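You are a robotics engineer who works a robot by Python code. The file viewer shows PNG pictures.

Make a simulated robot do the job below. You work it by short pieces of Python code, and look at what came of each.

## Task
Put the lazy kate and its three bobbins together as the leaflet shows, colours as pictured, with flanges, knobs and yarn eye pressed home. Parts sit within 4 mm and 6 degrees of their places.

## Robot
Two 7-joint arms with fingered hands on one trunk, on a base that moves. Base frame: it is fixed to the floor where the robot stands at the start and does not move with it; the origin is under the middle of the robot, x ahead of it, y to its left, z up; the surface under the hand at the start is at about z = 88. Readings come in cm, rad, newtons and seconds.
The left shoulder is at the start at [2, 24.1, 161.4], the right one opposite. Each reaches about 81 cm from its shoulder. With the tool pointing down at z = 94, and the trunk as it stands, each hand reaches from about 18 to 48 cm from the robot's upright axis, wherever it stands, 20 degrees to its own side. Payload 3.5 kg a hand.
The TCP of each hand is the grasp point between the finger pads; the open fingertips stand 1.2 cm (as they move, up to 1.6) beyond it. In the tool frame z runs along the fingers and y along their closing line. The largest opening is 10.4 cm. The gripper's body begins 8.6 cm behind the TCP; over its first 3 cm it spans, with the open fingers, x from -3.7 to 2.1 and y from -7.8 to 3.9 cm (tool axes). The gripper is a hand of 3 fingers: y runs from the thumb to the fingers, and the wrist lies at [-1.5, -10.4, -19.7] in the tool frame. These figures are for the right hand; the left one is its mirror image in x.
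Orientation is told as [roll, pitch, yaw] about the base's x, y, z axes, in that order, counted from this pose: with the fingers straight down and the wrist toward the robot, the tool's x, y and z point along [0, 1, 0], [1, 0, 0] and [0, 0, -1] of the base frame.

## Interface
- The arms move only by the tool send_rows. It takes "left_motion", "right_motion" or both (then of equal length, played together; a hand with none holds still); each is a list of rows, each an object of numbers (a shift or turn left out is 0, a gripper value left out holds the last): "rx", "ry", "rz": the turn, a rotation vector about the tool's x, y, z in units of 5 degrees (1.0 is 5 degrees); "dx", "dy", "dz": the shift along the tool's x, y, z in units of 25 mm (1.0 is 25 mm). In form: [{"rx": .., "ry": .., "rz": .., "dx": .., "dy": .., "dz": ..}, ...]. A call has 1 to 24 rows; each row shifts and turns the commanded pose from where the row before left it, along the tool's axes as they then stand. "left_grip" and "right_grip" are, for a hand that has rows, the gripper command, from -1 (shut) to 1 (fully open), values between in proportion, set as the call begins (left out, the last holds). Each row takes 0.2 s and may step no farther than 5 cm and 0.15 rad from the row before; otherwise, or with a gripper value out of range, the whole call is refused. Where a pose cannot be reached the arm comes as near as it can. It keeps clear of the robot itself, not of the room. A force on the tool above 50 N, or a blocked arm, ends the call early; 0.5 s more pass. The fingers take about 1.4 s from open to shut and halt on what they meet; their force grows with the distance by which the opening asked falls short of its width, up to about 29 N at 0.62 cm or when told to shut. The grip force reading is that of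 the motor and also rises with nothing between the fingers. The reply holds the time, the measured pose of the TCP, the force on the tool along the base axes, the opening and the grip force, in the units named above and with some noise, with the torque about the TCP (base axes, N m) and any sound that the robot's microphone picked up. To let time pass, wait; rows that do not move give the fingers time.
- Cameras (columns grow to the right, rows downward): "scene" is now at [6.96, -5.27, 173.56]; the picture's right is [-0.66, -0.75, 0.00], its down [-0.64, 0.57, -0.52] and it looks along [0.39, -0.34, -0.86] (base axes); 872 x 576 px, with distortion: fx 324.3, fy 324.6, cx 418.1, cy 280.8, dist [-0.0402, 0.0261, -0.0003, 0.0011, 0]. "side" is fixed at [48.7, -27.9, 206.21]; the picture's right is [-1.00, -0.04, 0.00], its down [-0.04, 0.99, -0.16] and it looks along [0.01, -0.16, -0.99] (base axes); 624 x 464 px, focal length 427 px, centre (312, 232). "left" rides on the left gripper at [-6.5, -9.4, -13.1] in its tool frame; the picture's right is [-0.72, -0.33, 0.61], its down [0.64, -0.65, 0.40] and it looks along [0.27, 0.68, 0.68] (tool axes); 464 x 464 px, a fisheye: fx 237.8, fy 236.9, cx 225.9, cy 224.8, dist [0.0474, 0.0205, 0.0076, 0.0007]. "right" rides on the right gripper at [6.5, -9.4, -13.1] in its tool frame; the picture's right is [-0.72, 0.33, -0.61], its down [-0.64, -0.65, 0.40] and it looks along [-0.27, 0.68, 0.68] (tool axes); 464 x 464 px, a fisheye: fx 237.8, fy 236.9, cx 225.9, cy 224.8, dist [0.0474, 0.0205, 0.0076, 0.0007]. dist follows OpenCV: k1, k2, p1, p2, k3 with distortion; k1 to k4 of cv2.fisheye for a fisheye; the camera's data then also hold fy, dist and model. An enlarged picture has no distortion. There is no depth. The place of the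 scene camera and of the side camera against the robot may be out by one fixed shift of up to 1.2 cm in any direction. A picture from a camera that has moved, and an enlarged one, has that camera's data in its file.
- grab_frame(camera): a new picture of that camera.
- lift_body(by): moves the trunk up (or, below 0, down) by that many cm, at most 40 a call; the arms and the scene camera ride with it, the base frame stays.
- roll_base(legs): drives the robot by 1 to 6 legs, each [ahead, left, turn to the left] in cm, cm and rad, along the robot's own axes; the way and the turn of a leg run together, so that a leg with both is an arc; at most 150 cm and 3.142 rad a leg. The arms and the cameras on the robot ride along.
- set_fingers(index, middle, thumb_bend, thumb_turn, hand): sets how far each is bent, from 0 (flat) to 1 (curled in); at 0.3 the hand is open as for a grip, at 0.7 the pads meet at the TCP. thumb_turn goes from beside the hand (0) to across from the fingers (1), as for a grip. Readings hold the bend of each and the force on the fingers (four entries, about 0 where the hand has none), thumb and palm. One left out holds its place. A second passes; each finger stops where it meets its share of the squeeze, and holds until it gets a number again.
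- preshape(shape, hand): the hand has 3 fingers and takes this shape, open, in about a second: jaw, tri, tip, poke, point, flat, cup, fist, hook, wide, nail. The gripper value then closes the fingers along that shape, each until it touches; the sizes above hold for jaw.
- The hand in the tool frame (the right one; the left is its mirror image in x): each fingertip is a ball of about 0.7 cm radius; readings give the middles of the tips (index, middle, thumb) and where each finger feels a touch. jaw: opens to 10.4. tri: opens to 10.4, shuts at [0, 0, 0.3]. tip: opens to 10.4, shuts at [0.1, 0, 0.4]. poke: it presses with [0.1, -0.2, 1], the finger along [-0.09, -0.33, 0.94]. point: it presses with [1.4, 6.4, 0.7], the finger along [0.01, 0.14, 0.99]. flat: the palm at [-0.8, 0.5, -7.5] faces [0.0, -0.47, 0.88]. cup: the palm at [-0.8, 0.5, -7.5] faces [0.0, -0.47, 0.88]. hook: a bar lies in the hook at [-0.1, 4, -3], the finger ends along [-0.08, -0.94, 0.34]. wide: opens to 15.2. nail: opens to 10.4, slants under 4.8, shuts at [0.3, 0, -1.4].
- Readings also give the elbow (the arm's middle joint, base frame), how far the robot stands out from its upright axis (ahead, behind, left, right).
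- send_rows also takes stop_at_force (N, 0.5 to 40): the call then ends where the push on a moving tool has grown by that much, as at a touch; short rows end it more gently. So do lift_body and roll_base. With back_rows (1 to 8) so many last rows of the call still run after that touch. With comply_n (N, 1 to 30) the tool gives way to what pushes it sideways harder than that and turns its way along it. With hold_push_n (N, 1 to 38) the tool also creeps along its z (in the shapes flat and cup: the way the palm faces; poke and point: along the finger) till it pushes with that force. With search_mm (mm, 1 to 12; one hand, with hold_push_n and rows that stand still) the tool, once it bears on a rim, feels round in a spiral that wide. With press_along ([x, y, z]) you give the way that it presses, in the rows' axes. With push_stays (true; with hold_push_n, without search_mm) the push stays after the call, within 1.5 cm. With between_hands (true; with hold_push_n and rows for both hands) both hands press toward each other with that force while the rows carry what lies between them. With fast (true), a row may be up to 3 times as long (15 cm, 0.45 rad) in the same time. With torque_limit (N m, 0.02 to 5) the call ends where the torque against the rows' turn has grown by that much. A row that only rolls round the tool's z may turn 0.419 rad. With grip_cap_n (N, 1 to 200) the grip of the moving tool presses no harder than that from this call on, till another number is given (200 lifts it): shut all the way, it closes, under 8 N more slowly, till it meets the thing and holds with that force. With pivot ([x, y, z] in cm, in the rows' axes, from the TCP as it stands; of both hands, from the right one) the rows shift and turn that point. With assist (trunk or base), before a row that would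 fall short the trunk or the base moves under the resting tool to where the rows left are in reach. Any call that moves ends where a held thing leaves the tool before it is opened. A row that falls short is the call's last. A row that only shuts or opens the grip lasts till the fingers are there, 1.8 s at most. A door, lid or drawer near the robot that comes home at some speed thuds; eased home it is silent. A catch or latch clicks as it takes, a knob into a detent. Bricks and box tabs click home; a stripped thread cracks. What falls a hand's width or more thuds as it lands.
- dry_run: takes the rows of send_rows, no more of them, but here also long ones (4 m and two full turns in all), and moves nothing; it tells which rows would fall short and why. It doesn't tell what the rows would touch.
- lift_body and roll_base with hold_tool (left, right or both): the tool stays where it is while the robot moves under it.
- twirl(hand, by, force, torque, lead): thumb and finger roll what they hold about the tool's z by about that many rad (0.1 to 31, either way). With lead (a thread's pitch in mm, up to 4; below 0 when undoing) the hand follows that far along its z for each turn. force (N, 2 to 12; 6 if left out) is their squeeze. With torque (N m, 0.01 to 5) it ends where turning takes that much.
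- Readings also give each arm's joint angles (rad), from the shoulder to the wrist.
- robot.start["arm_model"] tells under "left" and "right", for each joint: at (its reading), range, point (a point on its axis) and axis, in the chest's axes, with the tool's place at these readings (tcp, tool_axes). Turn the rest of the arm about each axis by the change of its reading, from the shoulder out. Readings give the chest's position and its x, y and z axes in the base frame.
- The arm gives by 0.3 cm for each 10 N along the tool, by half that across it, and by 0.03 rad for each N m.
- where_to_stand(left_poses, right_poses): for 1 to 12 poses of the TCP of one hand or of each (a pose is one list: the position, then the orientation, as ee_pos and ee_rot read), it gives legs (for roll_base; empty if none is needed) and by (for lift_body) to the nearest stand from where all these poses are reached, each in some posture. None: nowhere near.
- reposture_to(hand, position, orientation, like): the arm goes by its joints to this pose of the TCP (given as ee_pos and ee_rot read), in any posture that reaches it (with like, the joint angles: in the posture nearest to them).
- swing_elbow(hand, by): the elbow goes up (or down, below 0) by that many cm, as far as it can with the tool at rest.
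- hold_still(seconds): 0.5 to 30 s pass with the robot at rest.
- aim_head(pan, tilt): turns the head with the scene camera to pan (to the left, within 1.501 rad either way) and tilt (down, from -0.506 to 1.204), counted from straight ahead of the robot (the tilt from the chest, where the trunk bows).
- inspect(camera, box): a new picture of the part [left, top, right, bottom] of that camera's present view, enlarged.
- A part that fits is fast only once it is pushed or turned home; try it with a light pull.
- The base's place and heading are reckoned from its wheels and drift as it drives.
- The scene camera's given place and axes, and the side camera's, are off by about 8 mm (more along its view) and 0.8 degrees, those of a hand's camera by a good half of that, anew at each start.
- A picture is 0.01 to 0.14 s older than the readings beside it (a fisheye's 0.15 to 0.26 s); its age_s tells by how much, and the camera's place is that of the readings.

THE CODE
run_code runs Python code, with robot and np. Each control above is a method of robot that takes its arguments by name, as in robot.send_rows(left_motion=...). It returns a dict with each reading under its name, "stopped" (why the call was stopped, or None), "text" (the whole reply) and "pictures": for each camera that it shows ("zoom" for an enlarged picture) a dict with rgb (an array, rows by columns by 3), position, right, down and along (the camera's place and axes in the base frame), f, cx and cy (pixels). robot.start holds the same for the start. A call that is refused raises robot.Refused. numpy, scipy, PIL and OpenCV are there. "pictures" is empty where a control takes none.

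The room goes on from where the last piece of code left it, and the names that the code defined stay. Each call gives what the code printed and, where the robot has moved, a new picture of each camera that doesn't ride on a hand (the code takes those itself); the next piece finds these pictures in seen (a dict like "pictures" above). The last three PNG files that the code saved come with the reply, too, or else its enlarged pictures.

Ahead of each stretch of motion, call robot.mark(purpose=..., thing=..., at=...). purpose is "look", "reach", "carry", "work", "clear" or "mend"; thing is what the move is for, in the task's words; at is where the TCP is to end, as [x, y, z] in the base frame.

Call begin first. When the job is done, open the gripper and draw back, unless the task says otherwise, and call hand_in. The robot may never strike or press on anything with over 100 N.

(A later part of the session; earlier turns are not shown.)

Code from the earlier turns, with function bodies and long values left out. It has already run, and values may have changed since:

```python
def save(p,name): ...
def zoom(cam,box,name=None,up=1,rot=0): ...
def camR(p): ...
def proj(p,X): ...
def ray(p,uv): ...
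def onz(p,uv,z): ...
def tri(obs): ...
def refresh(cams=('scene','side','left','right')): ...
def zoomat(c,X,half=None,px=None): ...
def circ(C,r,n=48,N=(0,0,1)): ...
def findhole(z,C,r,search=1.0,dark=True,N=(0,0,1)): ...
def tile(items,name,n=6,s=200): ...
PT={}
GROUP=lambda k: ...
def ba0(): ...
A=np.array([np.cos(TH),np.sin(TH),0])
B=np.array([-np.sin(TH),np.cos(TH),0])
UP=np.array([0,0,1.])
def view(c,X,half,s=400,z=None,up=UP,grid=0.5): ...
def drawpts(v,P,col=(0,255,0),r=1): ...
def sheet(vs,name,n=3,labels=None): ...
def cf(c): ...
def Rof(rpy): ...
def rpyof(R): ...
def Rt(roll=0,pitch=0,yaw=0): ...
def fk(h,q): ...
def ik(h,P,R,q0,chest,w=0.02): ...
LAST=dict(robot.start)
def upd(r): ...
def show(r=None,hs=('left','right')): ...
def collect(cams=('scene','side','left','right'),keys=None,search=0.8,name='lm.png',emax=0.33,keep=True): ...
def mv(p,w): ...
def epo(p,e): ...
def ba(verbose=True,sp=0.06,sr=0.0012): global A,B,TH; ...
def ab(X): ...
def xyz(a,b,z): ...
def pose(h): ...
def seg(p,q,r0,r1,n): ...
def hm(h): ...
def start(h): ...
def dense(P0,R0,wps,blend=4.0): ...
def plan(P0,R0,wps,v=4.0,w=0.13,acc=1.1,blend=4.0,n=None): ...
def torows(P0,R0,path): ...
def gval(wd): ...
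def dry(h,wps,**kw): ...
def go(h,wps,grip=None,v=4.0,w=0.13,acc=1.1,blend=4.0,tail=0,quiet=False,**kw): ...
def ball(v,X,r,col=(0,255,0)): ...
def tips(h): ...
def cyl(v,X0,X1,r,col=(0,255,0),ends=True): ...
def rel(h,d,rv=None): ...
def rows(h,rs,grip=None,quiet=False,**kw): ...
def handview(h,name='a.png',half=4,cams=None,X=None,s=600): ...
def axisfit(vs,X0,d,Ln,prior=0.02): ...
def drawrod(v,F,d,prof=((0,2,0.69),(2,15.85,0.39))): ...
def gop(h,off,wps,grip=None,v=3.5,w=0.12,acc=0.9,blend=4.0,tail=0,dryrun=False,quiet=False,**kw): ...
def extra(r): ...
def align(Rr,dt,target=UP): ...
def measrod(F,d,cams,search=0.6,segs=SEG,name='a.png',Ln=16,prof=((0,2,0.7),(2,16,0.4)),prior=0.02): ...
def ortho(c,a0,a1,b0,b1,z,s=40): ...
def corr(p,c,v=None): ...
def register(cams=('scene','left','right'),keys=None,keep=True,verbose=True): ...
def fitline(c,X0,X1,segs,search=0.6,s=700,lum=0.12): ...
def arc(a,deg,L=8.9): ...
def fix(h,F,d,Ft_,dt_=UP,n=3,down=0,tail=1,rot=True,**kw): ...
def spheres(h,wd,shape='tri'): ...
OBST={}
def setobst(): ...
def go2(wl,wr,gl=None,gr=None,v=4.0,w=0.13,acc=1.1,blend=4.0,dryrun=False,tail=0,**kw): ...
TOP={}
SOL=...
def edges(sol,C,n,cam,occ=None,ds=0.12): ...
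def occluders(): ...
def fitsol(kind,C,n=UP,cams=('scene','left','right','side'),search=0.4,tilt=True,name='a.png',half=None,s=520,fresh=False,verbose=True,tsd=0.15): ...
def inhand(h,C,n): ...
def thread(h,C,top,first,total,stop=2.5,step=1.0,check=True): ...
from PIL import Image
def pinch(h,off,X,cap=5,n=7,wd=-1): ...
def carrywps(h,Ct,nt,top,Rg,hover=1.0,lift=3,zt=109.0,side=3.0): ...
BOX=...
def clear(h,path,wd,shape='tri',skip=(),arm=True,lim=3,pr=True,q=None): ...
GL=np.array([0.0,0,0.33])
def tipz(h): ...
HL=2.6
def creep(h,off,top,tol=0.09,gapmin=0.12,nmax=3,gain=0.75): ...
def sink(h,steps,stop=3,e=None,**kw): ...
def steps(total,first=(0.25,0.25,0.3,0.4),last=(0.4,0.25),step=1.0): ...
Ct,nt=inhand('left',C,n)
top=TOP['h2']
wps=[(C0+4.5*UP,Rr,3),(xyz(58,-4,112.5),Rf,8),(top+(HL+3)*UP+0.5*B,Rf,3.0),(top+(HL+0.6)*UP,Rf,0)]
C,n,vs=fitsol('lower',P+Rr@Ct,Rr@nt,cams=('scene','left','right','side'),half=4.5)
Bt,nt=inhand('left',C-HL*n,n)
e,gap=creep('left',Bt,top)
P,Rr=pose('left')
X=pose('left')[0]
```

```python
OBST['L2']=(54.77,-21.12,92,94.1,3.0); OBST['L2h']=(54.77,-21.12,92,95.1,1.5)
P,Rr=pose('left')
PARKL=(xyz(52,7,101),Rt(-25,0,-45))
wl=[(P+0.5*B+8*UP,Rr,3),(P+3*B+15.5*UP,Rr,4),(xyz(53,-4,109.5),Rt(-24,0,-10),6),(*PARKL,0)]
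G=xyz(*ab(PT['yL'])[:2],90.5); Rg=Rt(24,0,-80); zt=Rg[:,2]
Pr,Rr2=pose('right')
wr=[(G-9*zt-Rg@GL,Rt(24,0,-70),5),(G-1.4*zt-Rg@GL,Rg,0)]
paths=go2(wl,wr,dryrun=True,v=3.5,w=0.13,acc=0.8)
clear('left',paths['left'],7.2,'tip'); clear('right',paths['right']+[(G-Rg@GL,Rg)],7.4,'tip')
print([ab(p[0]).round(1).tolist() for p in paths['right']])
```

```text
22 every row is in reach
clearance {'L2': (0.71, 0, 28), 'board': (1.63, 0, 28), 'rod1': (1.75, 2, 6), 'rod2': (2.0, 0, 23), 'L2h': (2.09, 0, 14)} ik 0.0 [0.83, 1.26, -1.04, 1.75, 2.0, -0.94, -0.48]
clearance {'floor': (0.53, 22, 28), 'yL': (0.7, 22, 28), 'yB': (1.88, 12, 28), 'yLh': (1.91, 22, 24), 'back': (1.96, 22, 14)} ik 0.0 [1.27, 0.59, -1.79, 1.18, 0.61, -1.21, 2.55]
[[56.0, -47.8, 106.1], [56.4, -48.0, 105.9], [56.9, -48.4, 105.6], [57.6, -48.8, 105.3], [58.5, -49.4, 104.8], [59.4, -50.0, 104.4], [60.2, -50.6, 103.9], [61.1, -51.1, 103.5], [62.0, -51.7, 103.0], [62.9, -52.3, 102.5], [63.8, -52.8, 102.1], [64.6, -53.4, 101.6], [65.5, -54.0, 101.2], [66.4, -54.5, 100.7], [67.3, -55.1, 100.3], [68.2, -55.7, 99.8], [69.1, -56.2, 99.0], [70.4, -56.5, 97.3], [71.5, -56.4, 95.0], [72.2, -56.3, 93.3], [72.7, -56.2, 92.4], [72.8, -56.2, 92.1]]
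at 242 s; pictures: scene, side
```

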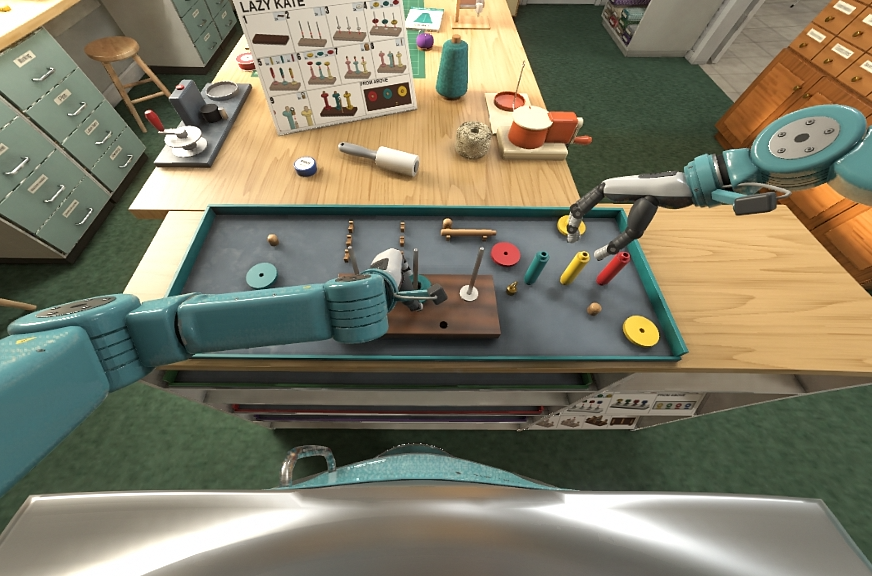

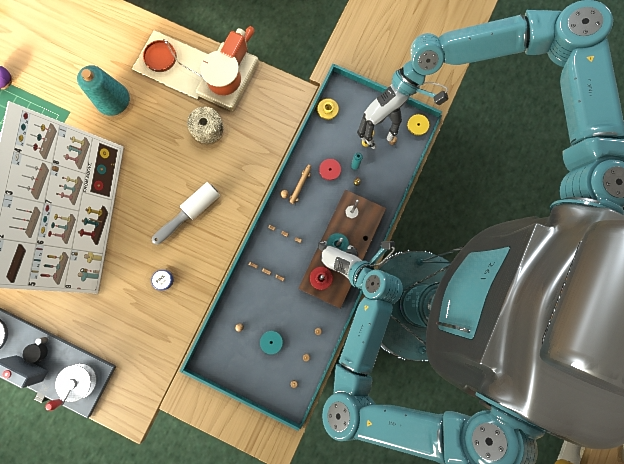

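```python
robot.mark(purpose='clear',thing='teal lower flange',at=list(PARKL[0]))
rows('left',[{},{}],grip=gval(7.2),quiet=True)
robot.mark(purpose='reach',thing='yellow lower flange',at=list(G))
r=upd(robot.preshape(shape='tip',hand='right')); extra(r)
wr=[(G-12*zt-Rg@GL,Rt(24,0,-65),5),(G-1.4*zt-Rg@GL,Rg,0)]
go2(wl,wr,gr=gval(7.3),v=3.5,w=0.13,acc=0.8,tail=2)
print([ab(t) for t in tips('right')],LAST['right_fingertips'])
register(('scene','left','right'))
C,n,vs=fitsol('lower',PT['yL'],cams=('scene','right','side'),half=6,s=520,tilt=False)
C1,n1,vs=fitsol('lower',xyz(54.77,-21.12,95.06),cams=('scene','left','side'),half=4,s=420,name='b.png')
```

```text
left 22 rows; miss [-0.149 -0.112 -0.274]
right 22 rows; miss [ 0.117  0.058 -0.084]
t 249.4 stopped: None
  left pos [ 51.851   6.888 100.726] rpy [-24.7   0.2 -45.1] F [-0.5, 0.1, 0.4] w 7.19 gf 0.0 q [0.899, 1.271, -1.136, 1.745, 2.023, -0.911, -0.501] elb [ 26.  31. 125.]
  right pos [ 72.907 -56.117  91.996] rpy [ 24.    0.1 -80. ] F [-0.2, -0.7, 0.8] w 7.5 gf 0.0 q [1.351, 0.609, -1.894, 1.246, 0.674, -1.21, 2.601] elb [ 41. -61. 124.]
[array([ 73.877, -60.413,  91.598]), array([ 70.184, -56.261,  95.937]), array([ 72.263, -51.641,  91.851])] [[0.03, 4.4, 0.44], [-0.87, -0.34, -4.7], [0.07, -4.52, 0.2]]
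reg ['scene:7 e0.007 s0.02', 'left:1 e0.001 s0.06']
lower C [ 73.478 -56.077  91.775] tilt deg [0. 0.] score 0.172 [('scene', 86), ('right', 343), ('side', 133)]
lower C [ 54.735 -21.164  95.062] tilt deg [-0.1 -0.1] score 0.248 [('scene', 432), ('left', 413), ('side', 434)]
at 249 s; pictures: scene, side, a.png, b.png
```

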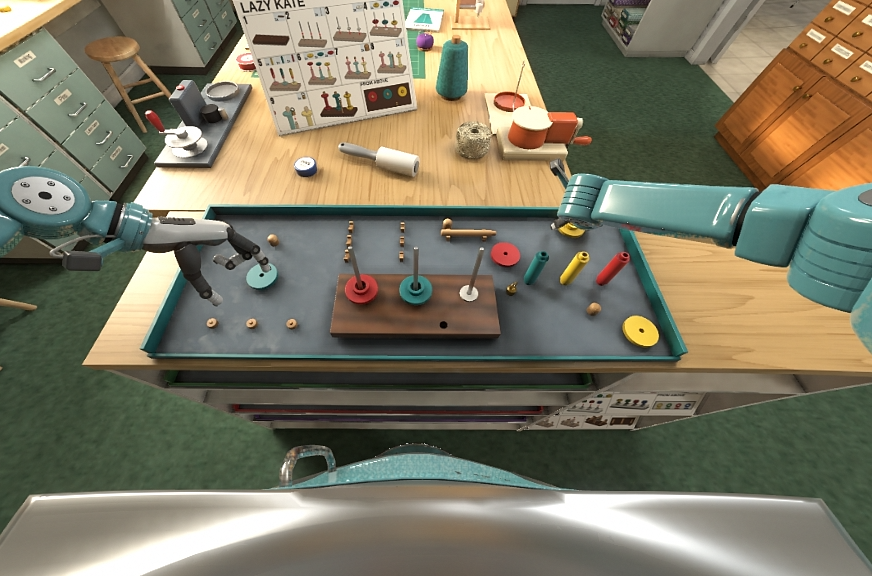

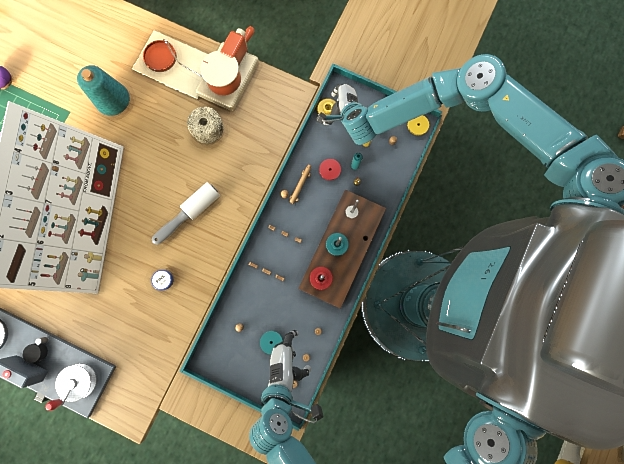

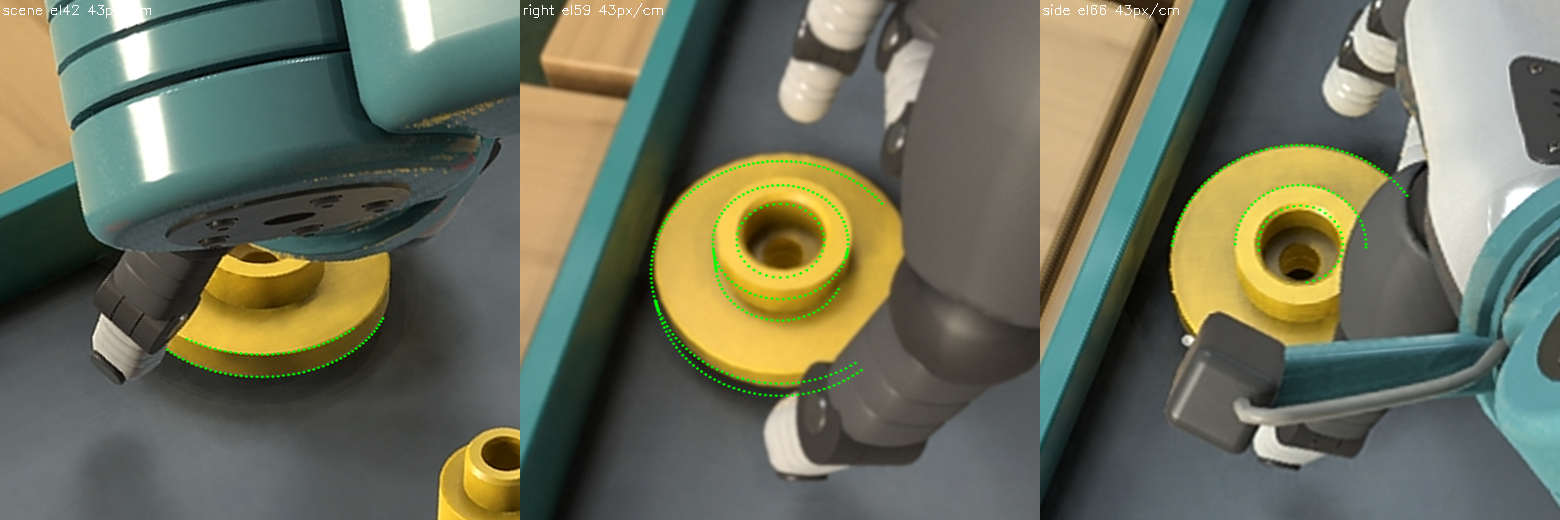

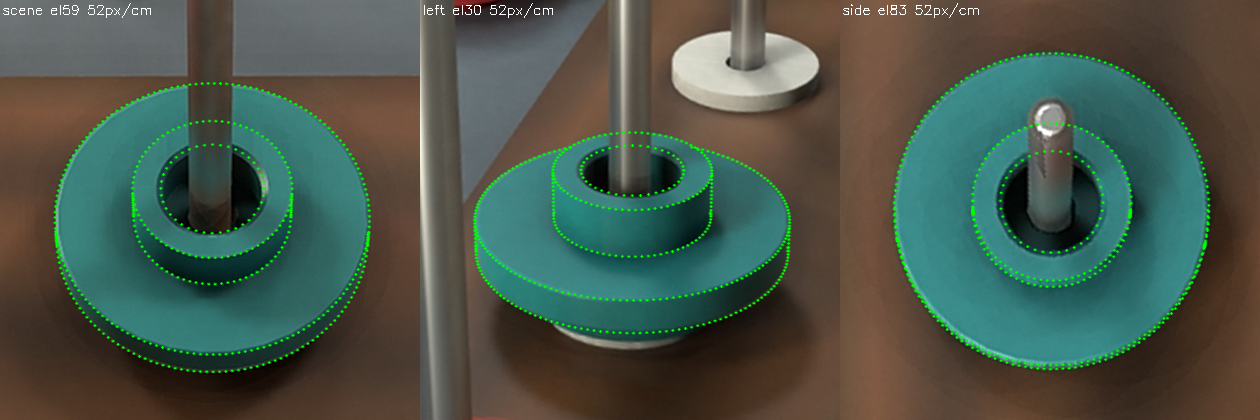

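```python
Ch,nh,vs=fitsol('lower',PT['yL'],cams=('right',),half=4.2,s=700,tilt=False)
print(ab(Ch)-ab(C))
```

```text
lower C [ 73.428 -56.258  91.873] tilt deg [0. 0.] score 0.248 [('right', 338)]
[-0.05  -0.18   0.098]
at 249 s; pictures: a.png
```

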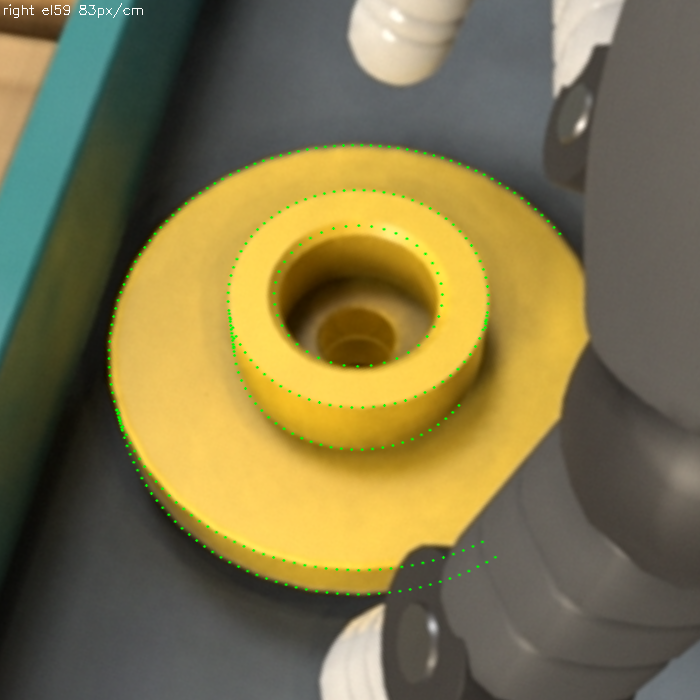

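```python
def rimgrab(h,G,Rg,off=GL,w1=6.2,w2=5.1,cap=5,tol=0.16):
    gop(h,off,[(G,Rg,0)],tail=2,quiet=True,acc=0.5,stop_at_force=2.5)
    dz=ab(G)[2]-tipz(h)[2]; print('tips',tipz(h),'want',ab(G))
    if abs(dz)>tol:
        rows(h,[rel(h,0.65*dz*UP),{},{}],grip=gval(w1),grip_cap_n=cap,quiet=True); dz=ab(G)[2]-tipz(h)[2]; print('tips',tipz(h))
        if abs(dz)>tol+0.04: return False
    rows(h,[{}]*5,grip=gval(w2),grip_cap_n=cap); print([ab(t) for t in tips(h)]); return True
G=xyz(*ab(Ch)[:2],90.57)
ok=rimgrab('right',G,Rg)
register(('scene','right'))
C,n,vs=fitsol('lower',Ch,cams=('right',),half=4.6,s=600)
Ct,nt=inhand('right',C,n); print(Ct,nt)
```

```text
tips [ 73.615 -56.208  90.505] want [ 73.428 -56.258  90.57 ]
t 252.6 stopped: None
  right pos [ 73.447 -56.312  90.766] rpy [ 24.    0.1 -80. ] F [-0.8, -0.2, -0.6] w 5.32 gf 5.0 q [1.321, 0.581, -1.888, 1.176, 0.668, -1.173, 2.59] elb [ 42. -60. 123.]
   tips [[0.02, 3.14, 0.38], [-0.92, -0.24, -5.61], [-0.01, -3.68, 0.24]] ff [4.5, 0.1, 0.1, 0.0, 4.6, 0.1] tq [-0.03, -0.02, -0.02]
[array([ 74.164, -59.373,  90.421]), array([ 70.331, -56.628,  95.517]), array([ 72.893, -52.672,  90.551])]
reg ['scene:7 e0.007 s0.02']
lower C [ 73.422 -56.064  91.839] tilt deg [-0.9 -0. ] score 0.23 [('right', 264)]
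[ 0.453 -0.25  -0.971] [ 0.393 -0.004 -0.92 ]
at 253 s; pictures: scene, side, a.png
```

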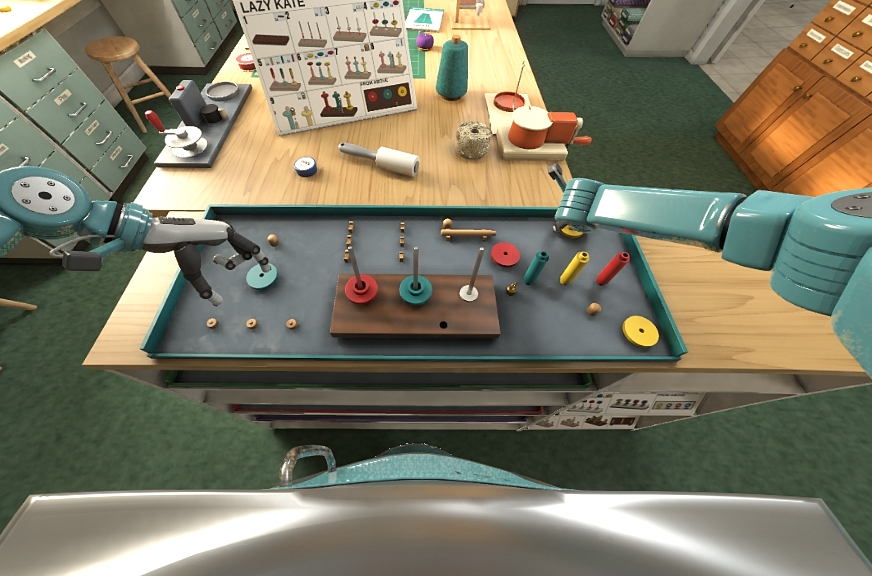

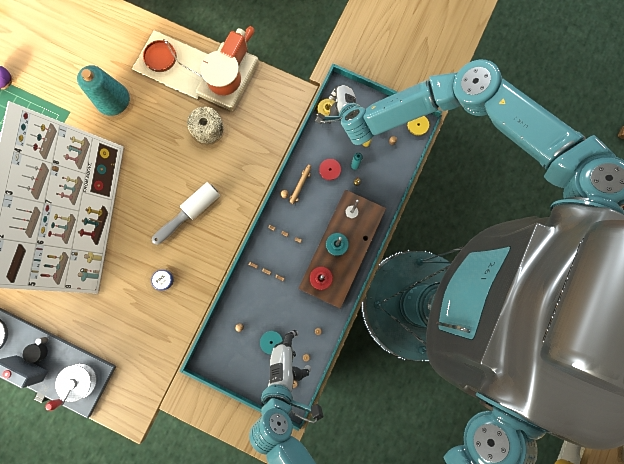

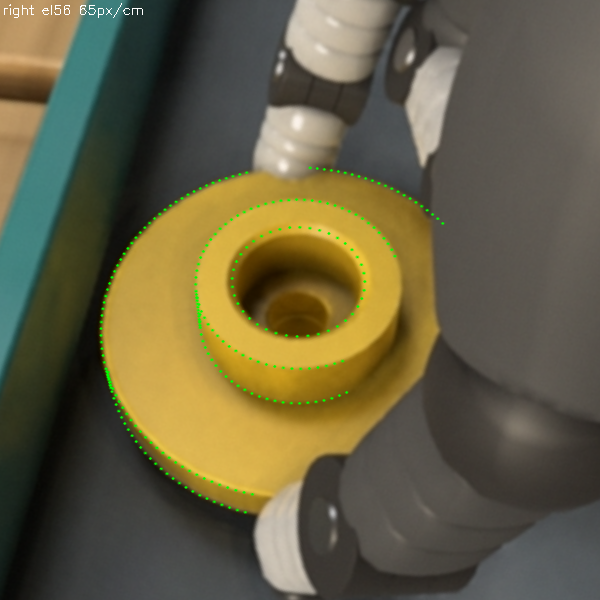

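```python
for k in ('yL','yLh'): OBST.pop(k,None)
def heldclear(path,Ct,nt,sol,skip=()):
    out={}
    for i,(P,Rr) in enumerate(path):
        Cc=P+Rr@Ct; nn=Rr@nt; e1=np.cross(nn,A); e1/=np.linalg.norm(e1); e2=np.cross(nn,e1); t=np.linspace(0,6.283,16,endpoint=False); rad=np.outer(np.cos(t),e1)+np.outer(np.sin(t),e2)
        X=np.vstack([Cc+s*nn+f*r*rad for s0,s1,r in sol['st']+sol.get('hid',[]) for s in np.linspace(s0,s1,max(2,int(s1-s0)+1)) for f in (1,0.5)]); X=np.array([ab(x) for x in X])
        for k,(a,b,z0,z1,r) in OBST.items():
            if k in skip: continue
            d=np.hypot(np.maximum(np.hypot(X[:,0]-a,X[:,1]-b)-r,0),np.maximum(np.maximum(X[:,2]-z1,z0-X[:,2]),0)).min()
            if k not in out or d<out[k][0]: out[k]=(round(float(d),2),i)
        for k,(lo,hi) in BOX.items():
            if k in skip: continue
            d=np.linalg.norm(np.maximum(np.maximum(np.array(lo)-X,X-np.array(hi)),0),axis=1).min()
            if k not in out or d<out[k][0]: out[k]=(round(float(d),2),i)
    print('held',{k:v for k,v in sorted(out.items(),key=lambda t:t[1][0]) if v[0]<3})
Rf=align(Rt(24,0,-20),nt); top=TOP['h3']
P,Rr=pose('right'); C0=P+Rr@Ct
wps=[(C0+7*UP-0.7*A,Rr,4),(top+(HL+4)*UP+5*A-7*B,Rf,6),(top+(HL+2.5)*UP,Rf,2.0),(top+(HL+0.6)*UP,Rf,0)]
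path=gop('right',Ct,wps,dryrun=True,acc=0.8); clear('right',path,5.6,'tip'); heldclear(path,Ct,nt,SOL['lower']); print([ab(p[0]+p[1]@Ct).round(1).tolist() for p in path])
desc=[(top+(HL-x)*UP-Rf@Ct,Rf) for x in np.linspace(0,13.6,14)]
clear('right',path[-1:]+desc,5.6,'tip')
```

```text
18 rows every row is in reach
clearance {'floor': (0.95, 0, 28), 'back': (2.06, 0, 14), 'rod3': (2.71, 17, 28), 'yB': (2.79, 0, 2)} ik 0.0 [1.68, 0.72, -1.87, 2.35, 0.65, -1.37, 2.29]
held {'floor': (0.36, 0), 'back': (0.65, 0), 'rod3': (0.75, 17)}
[[73.4, -56.1, 92.3], [73.3, -56.1, 93.5], [73.1, -56.1, 95.5], [72.5, -55.6, 98.1], [71.1, -53.9, 100.5], [69.7, -51.9, 102.1], [68.3, -49.9, 103.6], [66.9, -48.0, 105.1], [65.5, -46.0, 106.6], [64.0, -44.1, 108.1], [62.6, -42.1, 109.7], [61.0, -39.9, 111.1], [59.1, -37.3, 112.0], [57.2, -34.6, 112.0], [55.7, -32.5, 111.5], [54.8, -31.2, 110.7], [54.7, -31.1, 109.6], [54.7, -31.1, 109.3]]
clearance {'board': (0.87, 14, 28), 'rod3': (1.58, 14, 22)} ik 0.0 [1.36, 0.63, -2.04, 2.1, 0.23, -1.24, 2.42]
at 253 s; pictures: scene, side
```

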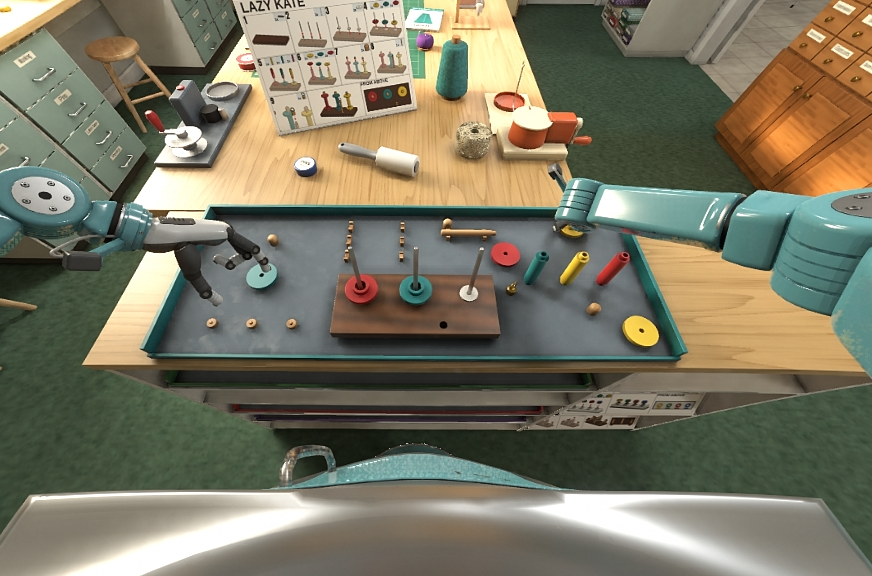

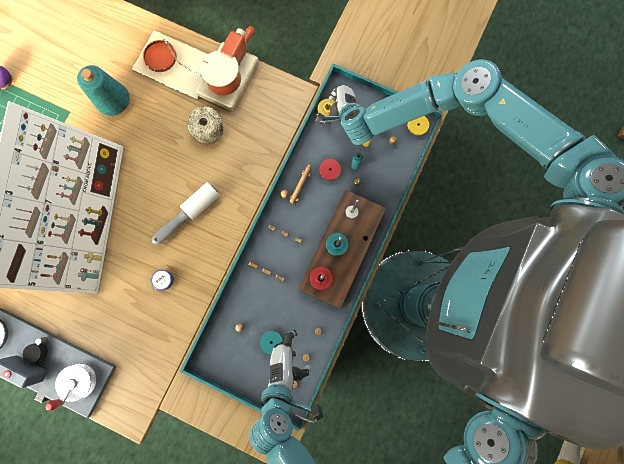

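```python
robot.mark(purpose='carry',thing='yellow lower flange',at=list(xyz(54.8,-31.1,94.3)))
gop('right',Ct,wps,tail=3,acc=0.8)
register(('scene','left','right'))
P,Rr=pose('right')
C,n,vs=fitsol('lower',P+Rr@Ct,Rr@nt,cams=('scene','left','right','side'),half=4.5)
print('off bottom',ab(C-HL*n)-ab(top))
```

```text
21 rows; miss [ 0.086 -0.09   0.009] [-0.33  0.05 -0.15]
t 256.9 stopped: None
  right pos [ 55.052 -31.34  108.276] rpy [ 22.9   0.1 -20.2] F [0.0, 0.2, -0.4] w 5.3 gf 5.4 q [1.688, 0.719, -1.874, 2.344, 0.654, -1.367, 2.29] elb [ 41. -63. 132.]
   tips [[0.02, 3.14, 0.38], [-0.85, -0.17, -5.68], [-0.01, -3.68, 0.24]] ff [4.7, 0.0, 0.0, 0.0, 4.7, 0.0] touch [[0.1, 2.62, 0.43], None, [0.06, -3.08, 0.2]]
reg ['scene:5 e0.003 s0.01', 'left:1 e0.001 s0.06', 'right:2 e0.002 s0.11']
lower C [ 54.889 -30.976 109.244] tilt deg [0.8 0.8] score 0.238 [('scene', 121), ('left', 343), ('right', 276), ('side', 397)]
off bottom [0.106 0.118 0.505]
at 257 s; pictures: scene, side, a.png
```

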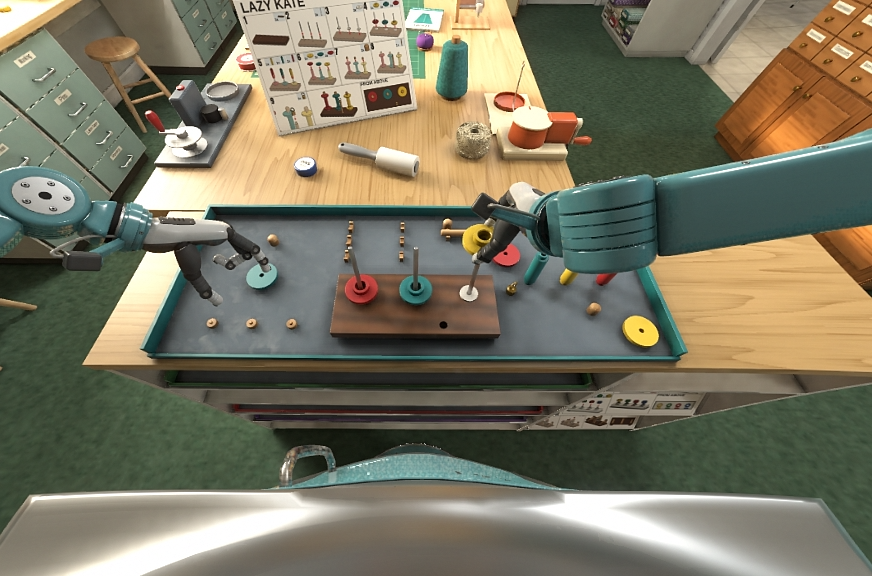

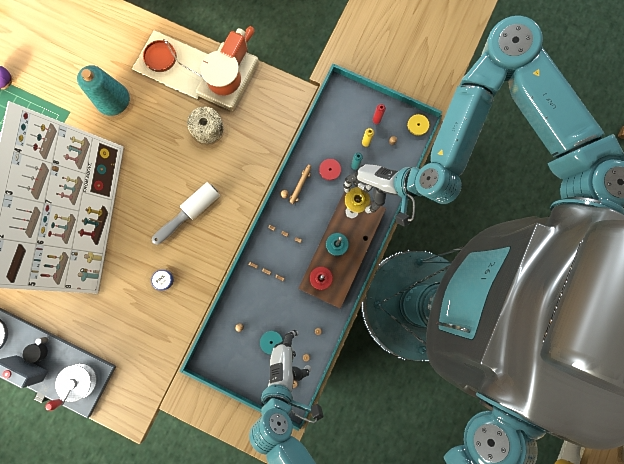

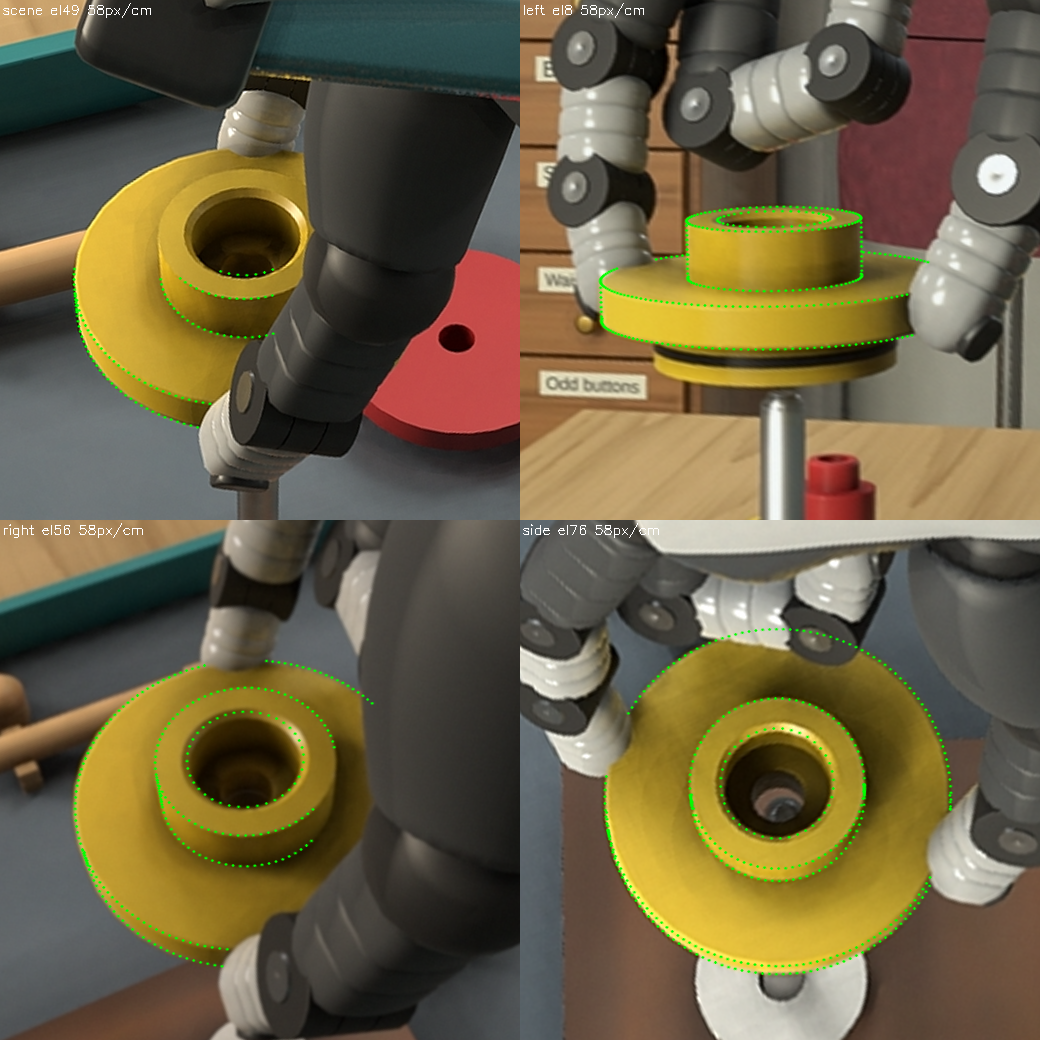

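```python
Bt,nt=inhand('right',C-HL*n,n)
P,Rr=pose('right'); e=top-(P+Rr@Bt); gap=-e[2]; e[2]=0
r=sink('right',steps(gap+13.6-0.2,first=(0.1,0.2,0.25,0.3,0.4)),e=e*1.7,stop=2.5)
P,Rr=pose('right'); print('bottom',ab(P+Rr@Bt))
refresh(('left','right','scene'))
X=pose('right')[0]
sheet([view(c,X,5,520) for c in ('left','right')],'a.png',2)
```

```text
t 263.5 stopped: None
  right pos [ 54.852 -31.251  94.336] rpy [ 22.9   0.1 -20.2] F [-0.1, -0.2, 0.3] w 5.25 gf 4.7 q [1.377, 0.637, -2.042, 2.117, 0.244, -1.246, 2.419] elb [ 41. -61. 124.]
   tips [[0.02, 3.14, 0.38], [-0.85, -0.17, -5.68], [0.05, -3.6, 0.31]] ff [5.1, 0.0, 0.0, 0.1, 4.5, 0.0] tq [-0.01, -0.05, -0.01]
bottom [ 54.653 -30.926  92.705]
at 264 s; pictures: scene, side, a.png
```

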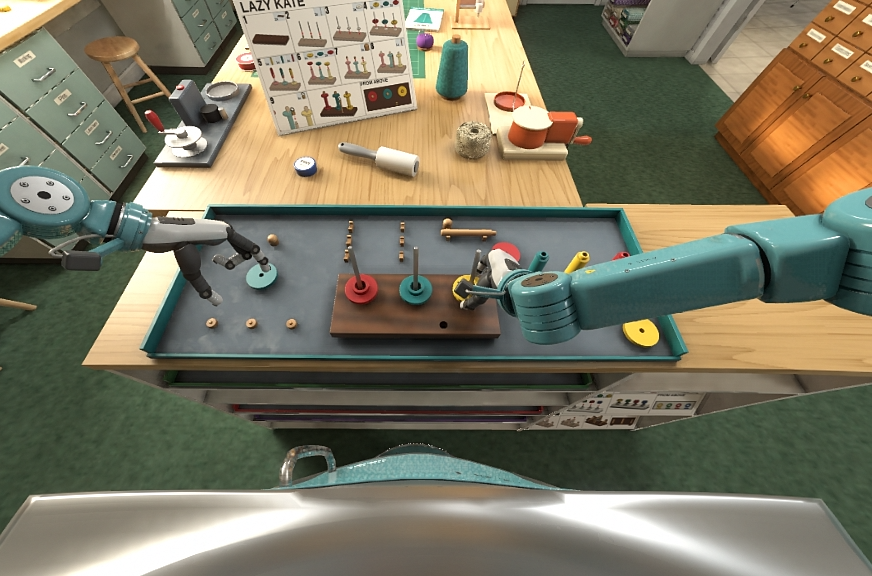

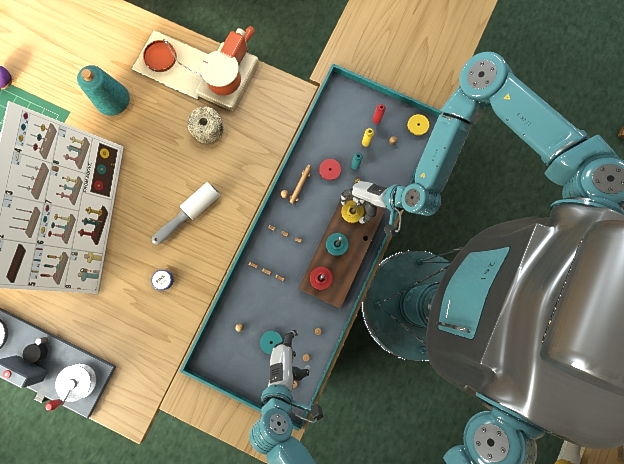

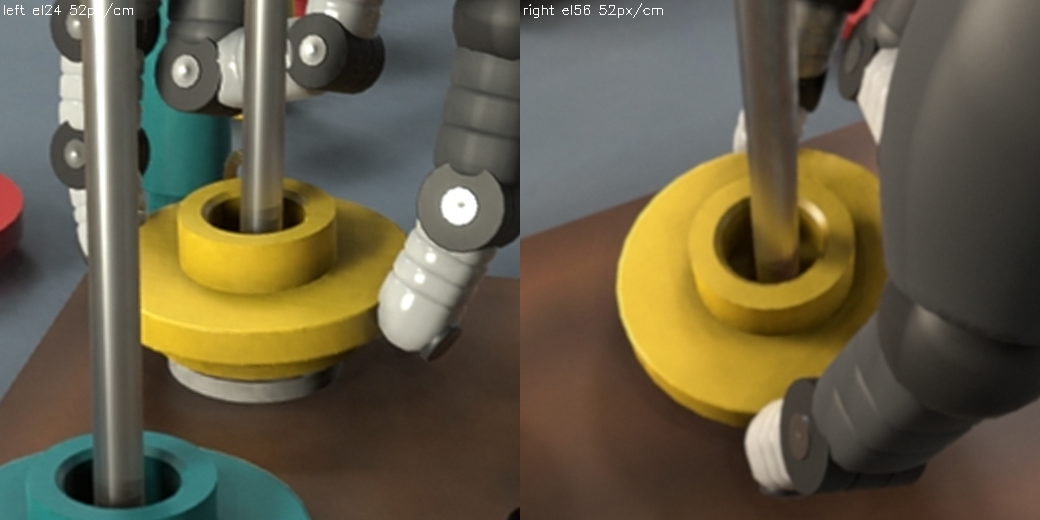

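```python
z=robot.inspect(camera='scene',box=[240,0,425,135])['pictures']['zoom']; Image.fromarray(z['rgb']).resize((1400,int(1400*z['rgb'].shape[0]/z['rgb'].shape[1])),Image.LANCZOS).save('a.png')
z=robot.inspect(camera='scene',box=[255,50,345,100])['pictures']['zoom']; Image.fromarray(z['rgb']).resize((1400,int(1400*z['rgb'].shape[0]/z['rgb'].shape[1])),Image.LANCZOS).save('b.png')
z=robot.inspect(camera='scene',box=[265,80,365,135])['pictures']['zoom']; Image.fromarray(z['rgb']).resize((1400,int(1400*z['rgb'].shape[0]/z['rgb'].shape[1])),Image.LANCZOS).save('c.png')
```

```text
at 264 s; pictures: a.png, b.png, c.png
```

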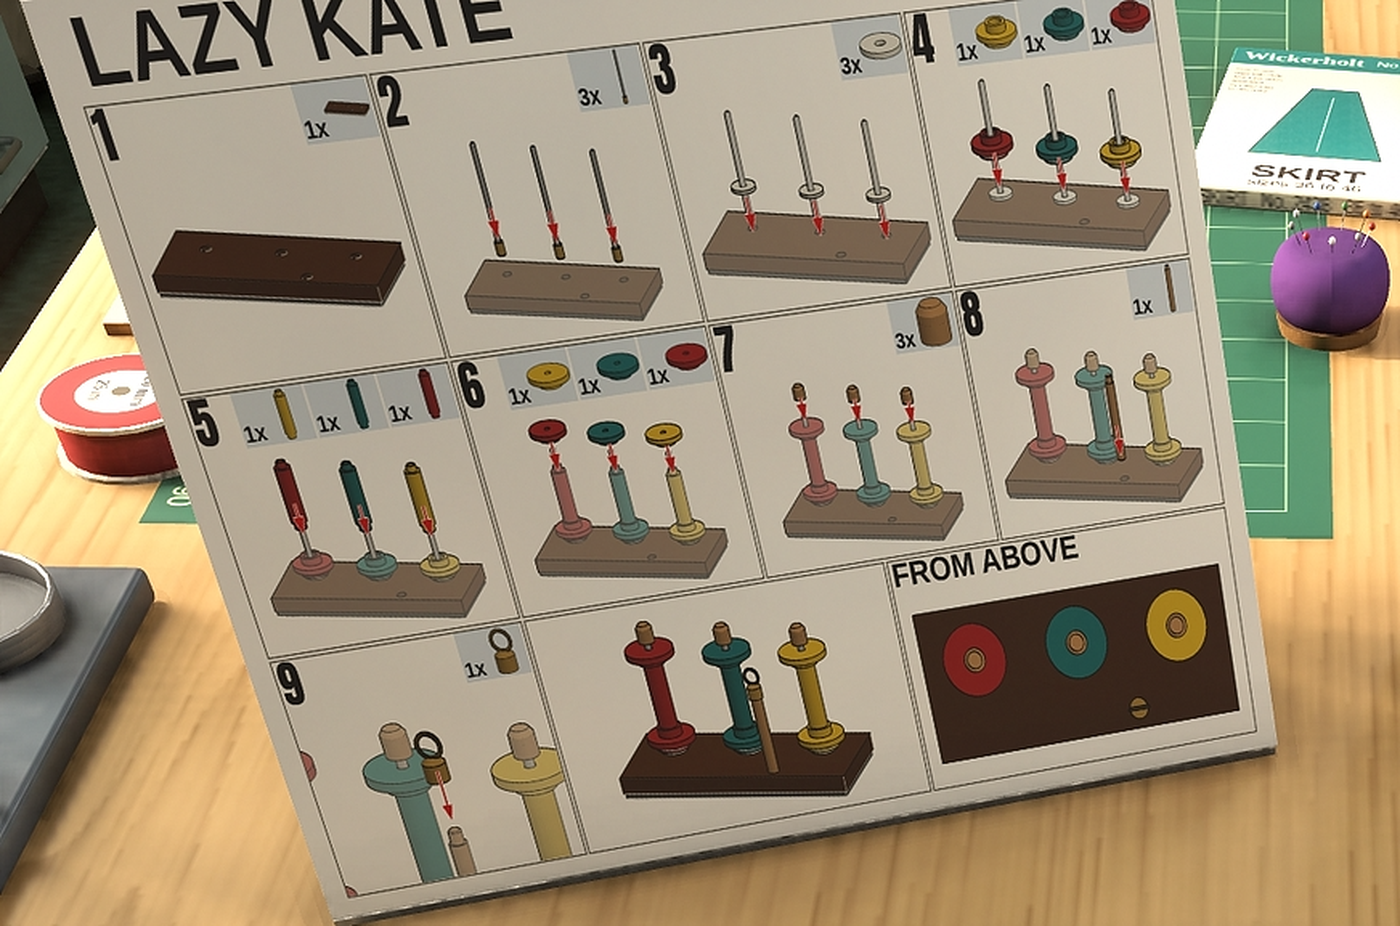

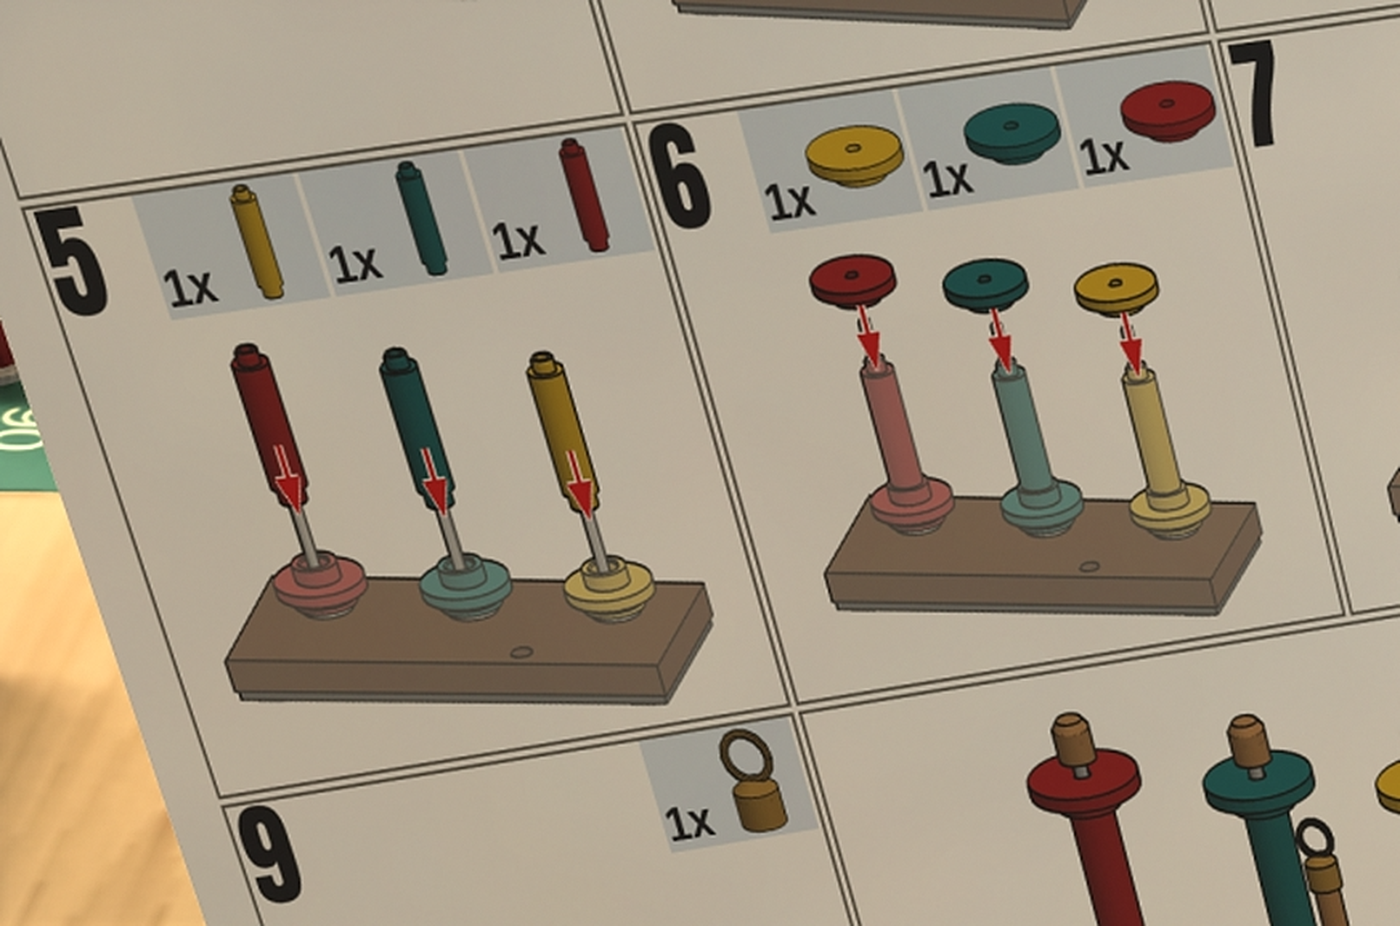

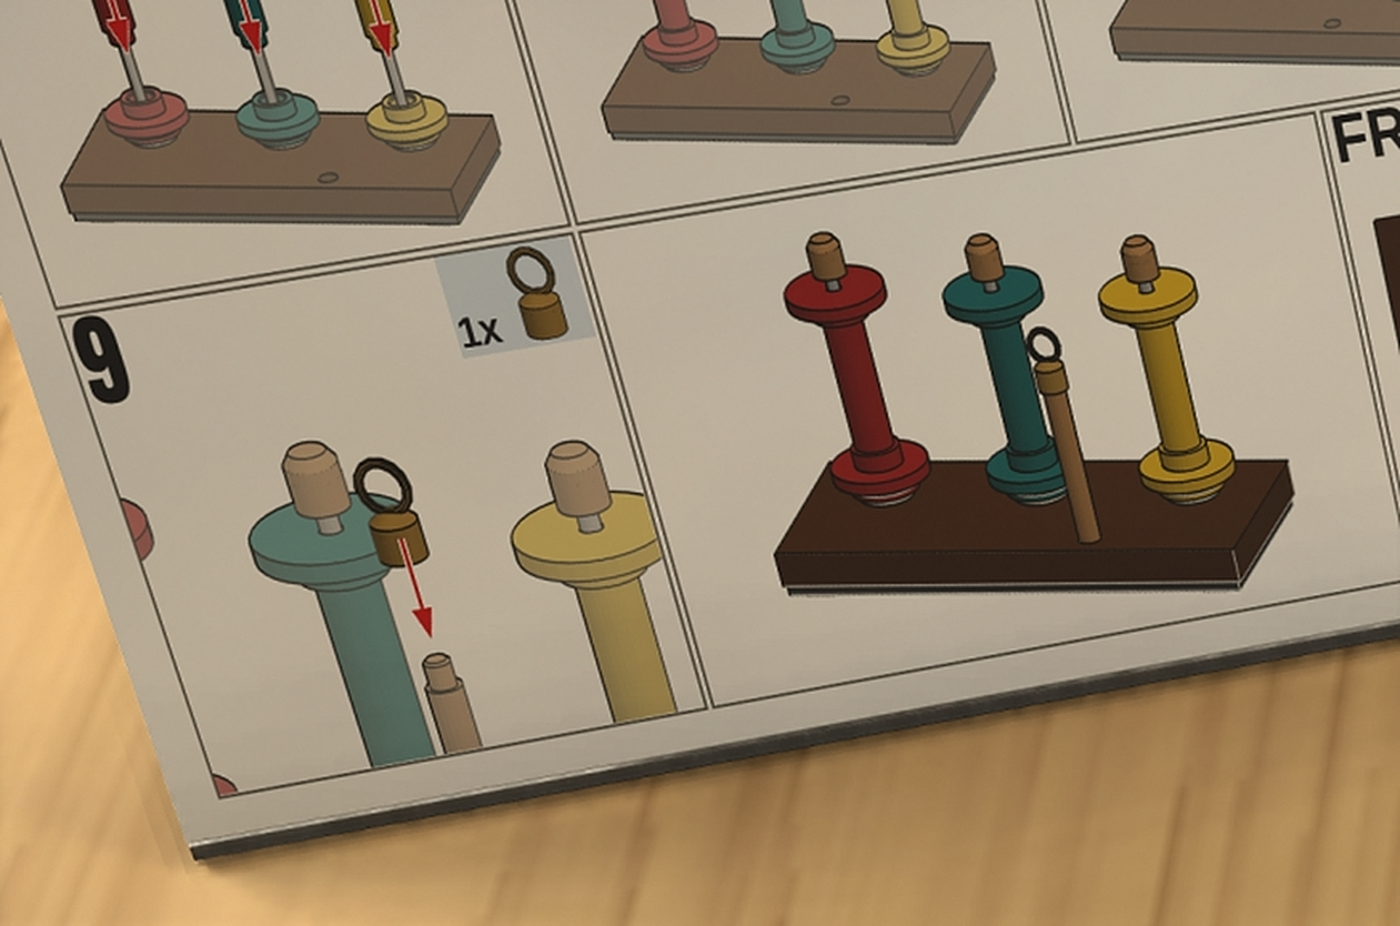

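```python
OBST['L3']=(54.77,-31.12,92,94.1,3.0); OBST['L3h']=(54.77,-31.12,92,95.1,1.5)
RB=Rt(0,0,15); GB=np.array([0,0,0.37])
P,Rr=pose('right'); G0=P+Rr@GB
G=PT['tB']-2.0*UP
wps=[(G0-5.5*Rr[:,2]-0.5*B,Rr,3),(G0+10.5*UP-7*B+2*A,Rt(12,0,0),4),(G+6*UP,RB,0)]
path=gop('right',GB,wps,dryrun=True,acc=0.8); clear('right',path,7.2,'tip'); print([ab(p[0]).round(1).tolist() for p in path])
clear('right',path[-1:],10.4,'tri')
clear('right',path[-1:]+[(G-RB@GB,RB)],3.8,'tri')
ch=(np.array(LAST['chest position']),np.array(LAST['chest axes']).T)
for hk in ('h1','h2','h3'):
  for yaw in (0,15,30,45):
    Rk=Rt(0,0,yaw); q=np.array(LAST['right_joint angles'])
    print(hk,yaw,end=' '); clear('right',[(TOP[hk]+8.4*UP,Rk)],2.4,'tri',q=q,lim=2)
```

```text
12 rows every row is in reach
clearance {'L3': (0.52, 0, 28), 'board': (1.54, 0, 28), 'rod3': (1.81, 0, 23), 'L3h': (1.97, 0, 28)} ik 0.0 [1.92, 0.95, -2.26, 2.07, 0.81, -0.75, 1.26]
[[54.8, -31.5, 94.7], [54.6, -32.0, 95.9], [54.4, -32.9, 97.6], [54.6, -34.3, 100.0], [55.4, -35.8, 101.9], [56.2, -37.1, 103.3], [57.1, -38.7, 104.1], [57.9, -40.6, 104.1], [58.6, -42.2, 103.6], [59.1, -43.3, 103.3], [59.4, -44.0, 103.1], [59.5, -44.1, 103.0]]
clearance {} ik 0.0 [2.05, 0.87, -2.43, 2.07, 0.78, -0.67, 1.38]
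clearance {'tB': (0.7, 1, 30)} ik 0.0 [1.83, 0.85, -2.37, 1.99, 0.56, -0.66, 1.49]
h1 0 clearance {} ik 0.0 [1.75, -0.07, -1.59, 1.67, 1.05, -1.64, 1.73]
h1 15 clearance {} ik 0.0 [1.78, 0.02, -1.62, 1.75, 1.06, -1.45, 1.53]
h1 30 clearance {} ik 0.0 [1.79, 0.09, -1.64, 1.78, 1.1, -1.25, 1.28]
h1 45 clearance {} ik 0.0 [1.76, 0.16, -1.63, 1.77, 1.18, -1.1, 0.96]
h2 0 clearance {} ik 0.0 [1.82, 0.26, -1.66, 2.01, 1.09, -1.57, 1.77]
h2 15 clearance {} ik 0.0 [1.85, 0.34, -1.7, 2.05, 1.08, -1.37, 1.54]
h2 30 clearance {} ik 0.0 [1.86, 0.42, -1.72, 2.06, 1.12, -1.16, 1.26]
h2 45 clearance {} ik 0.0 [1.82, 0.49, -1.69, 2.02, 1.22, -1.02, 0.9]
h3 0 clearance {} ik 0.0 [1.89, 0.6, -1.75, 2.23, 1.08, -1.46, 1.69]
h3 15 clearance {} ik 0.0 [1.92, 0.69, -1.79, 2.24, 1.08, -1.25, 1.41]
h3 30 clearance {} ik 0.0 [1.91, 0.77, -1.79, 2.22, 1.15, -1.07, 1.08]
h3 45 clearance {} ik 0.0 [1.81, 0.83, -1.68, 2.16, 1.3, -0.98, 0.66]
at 264 s; pictures: scene, side
```

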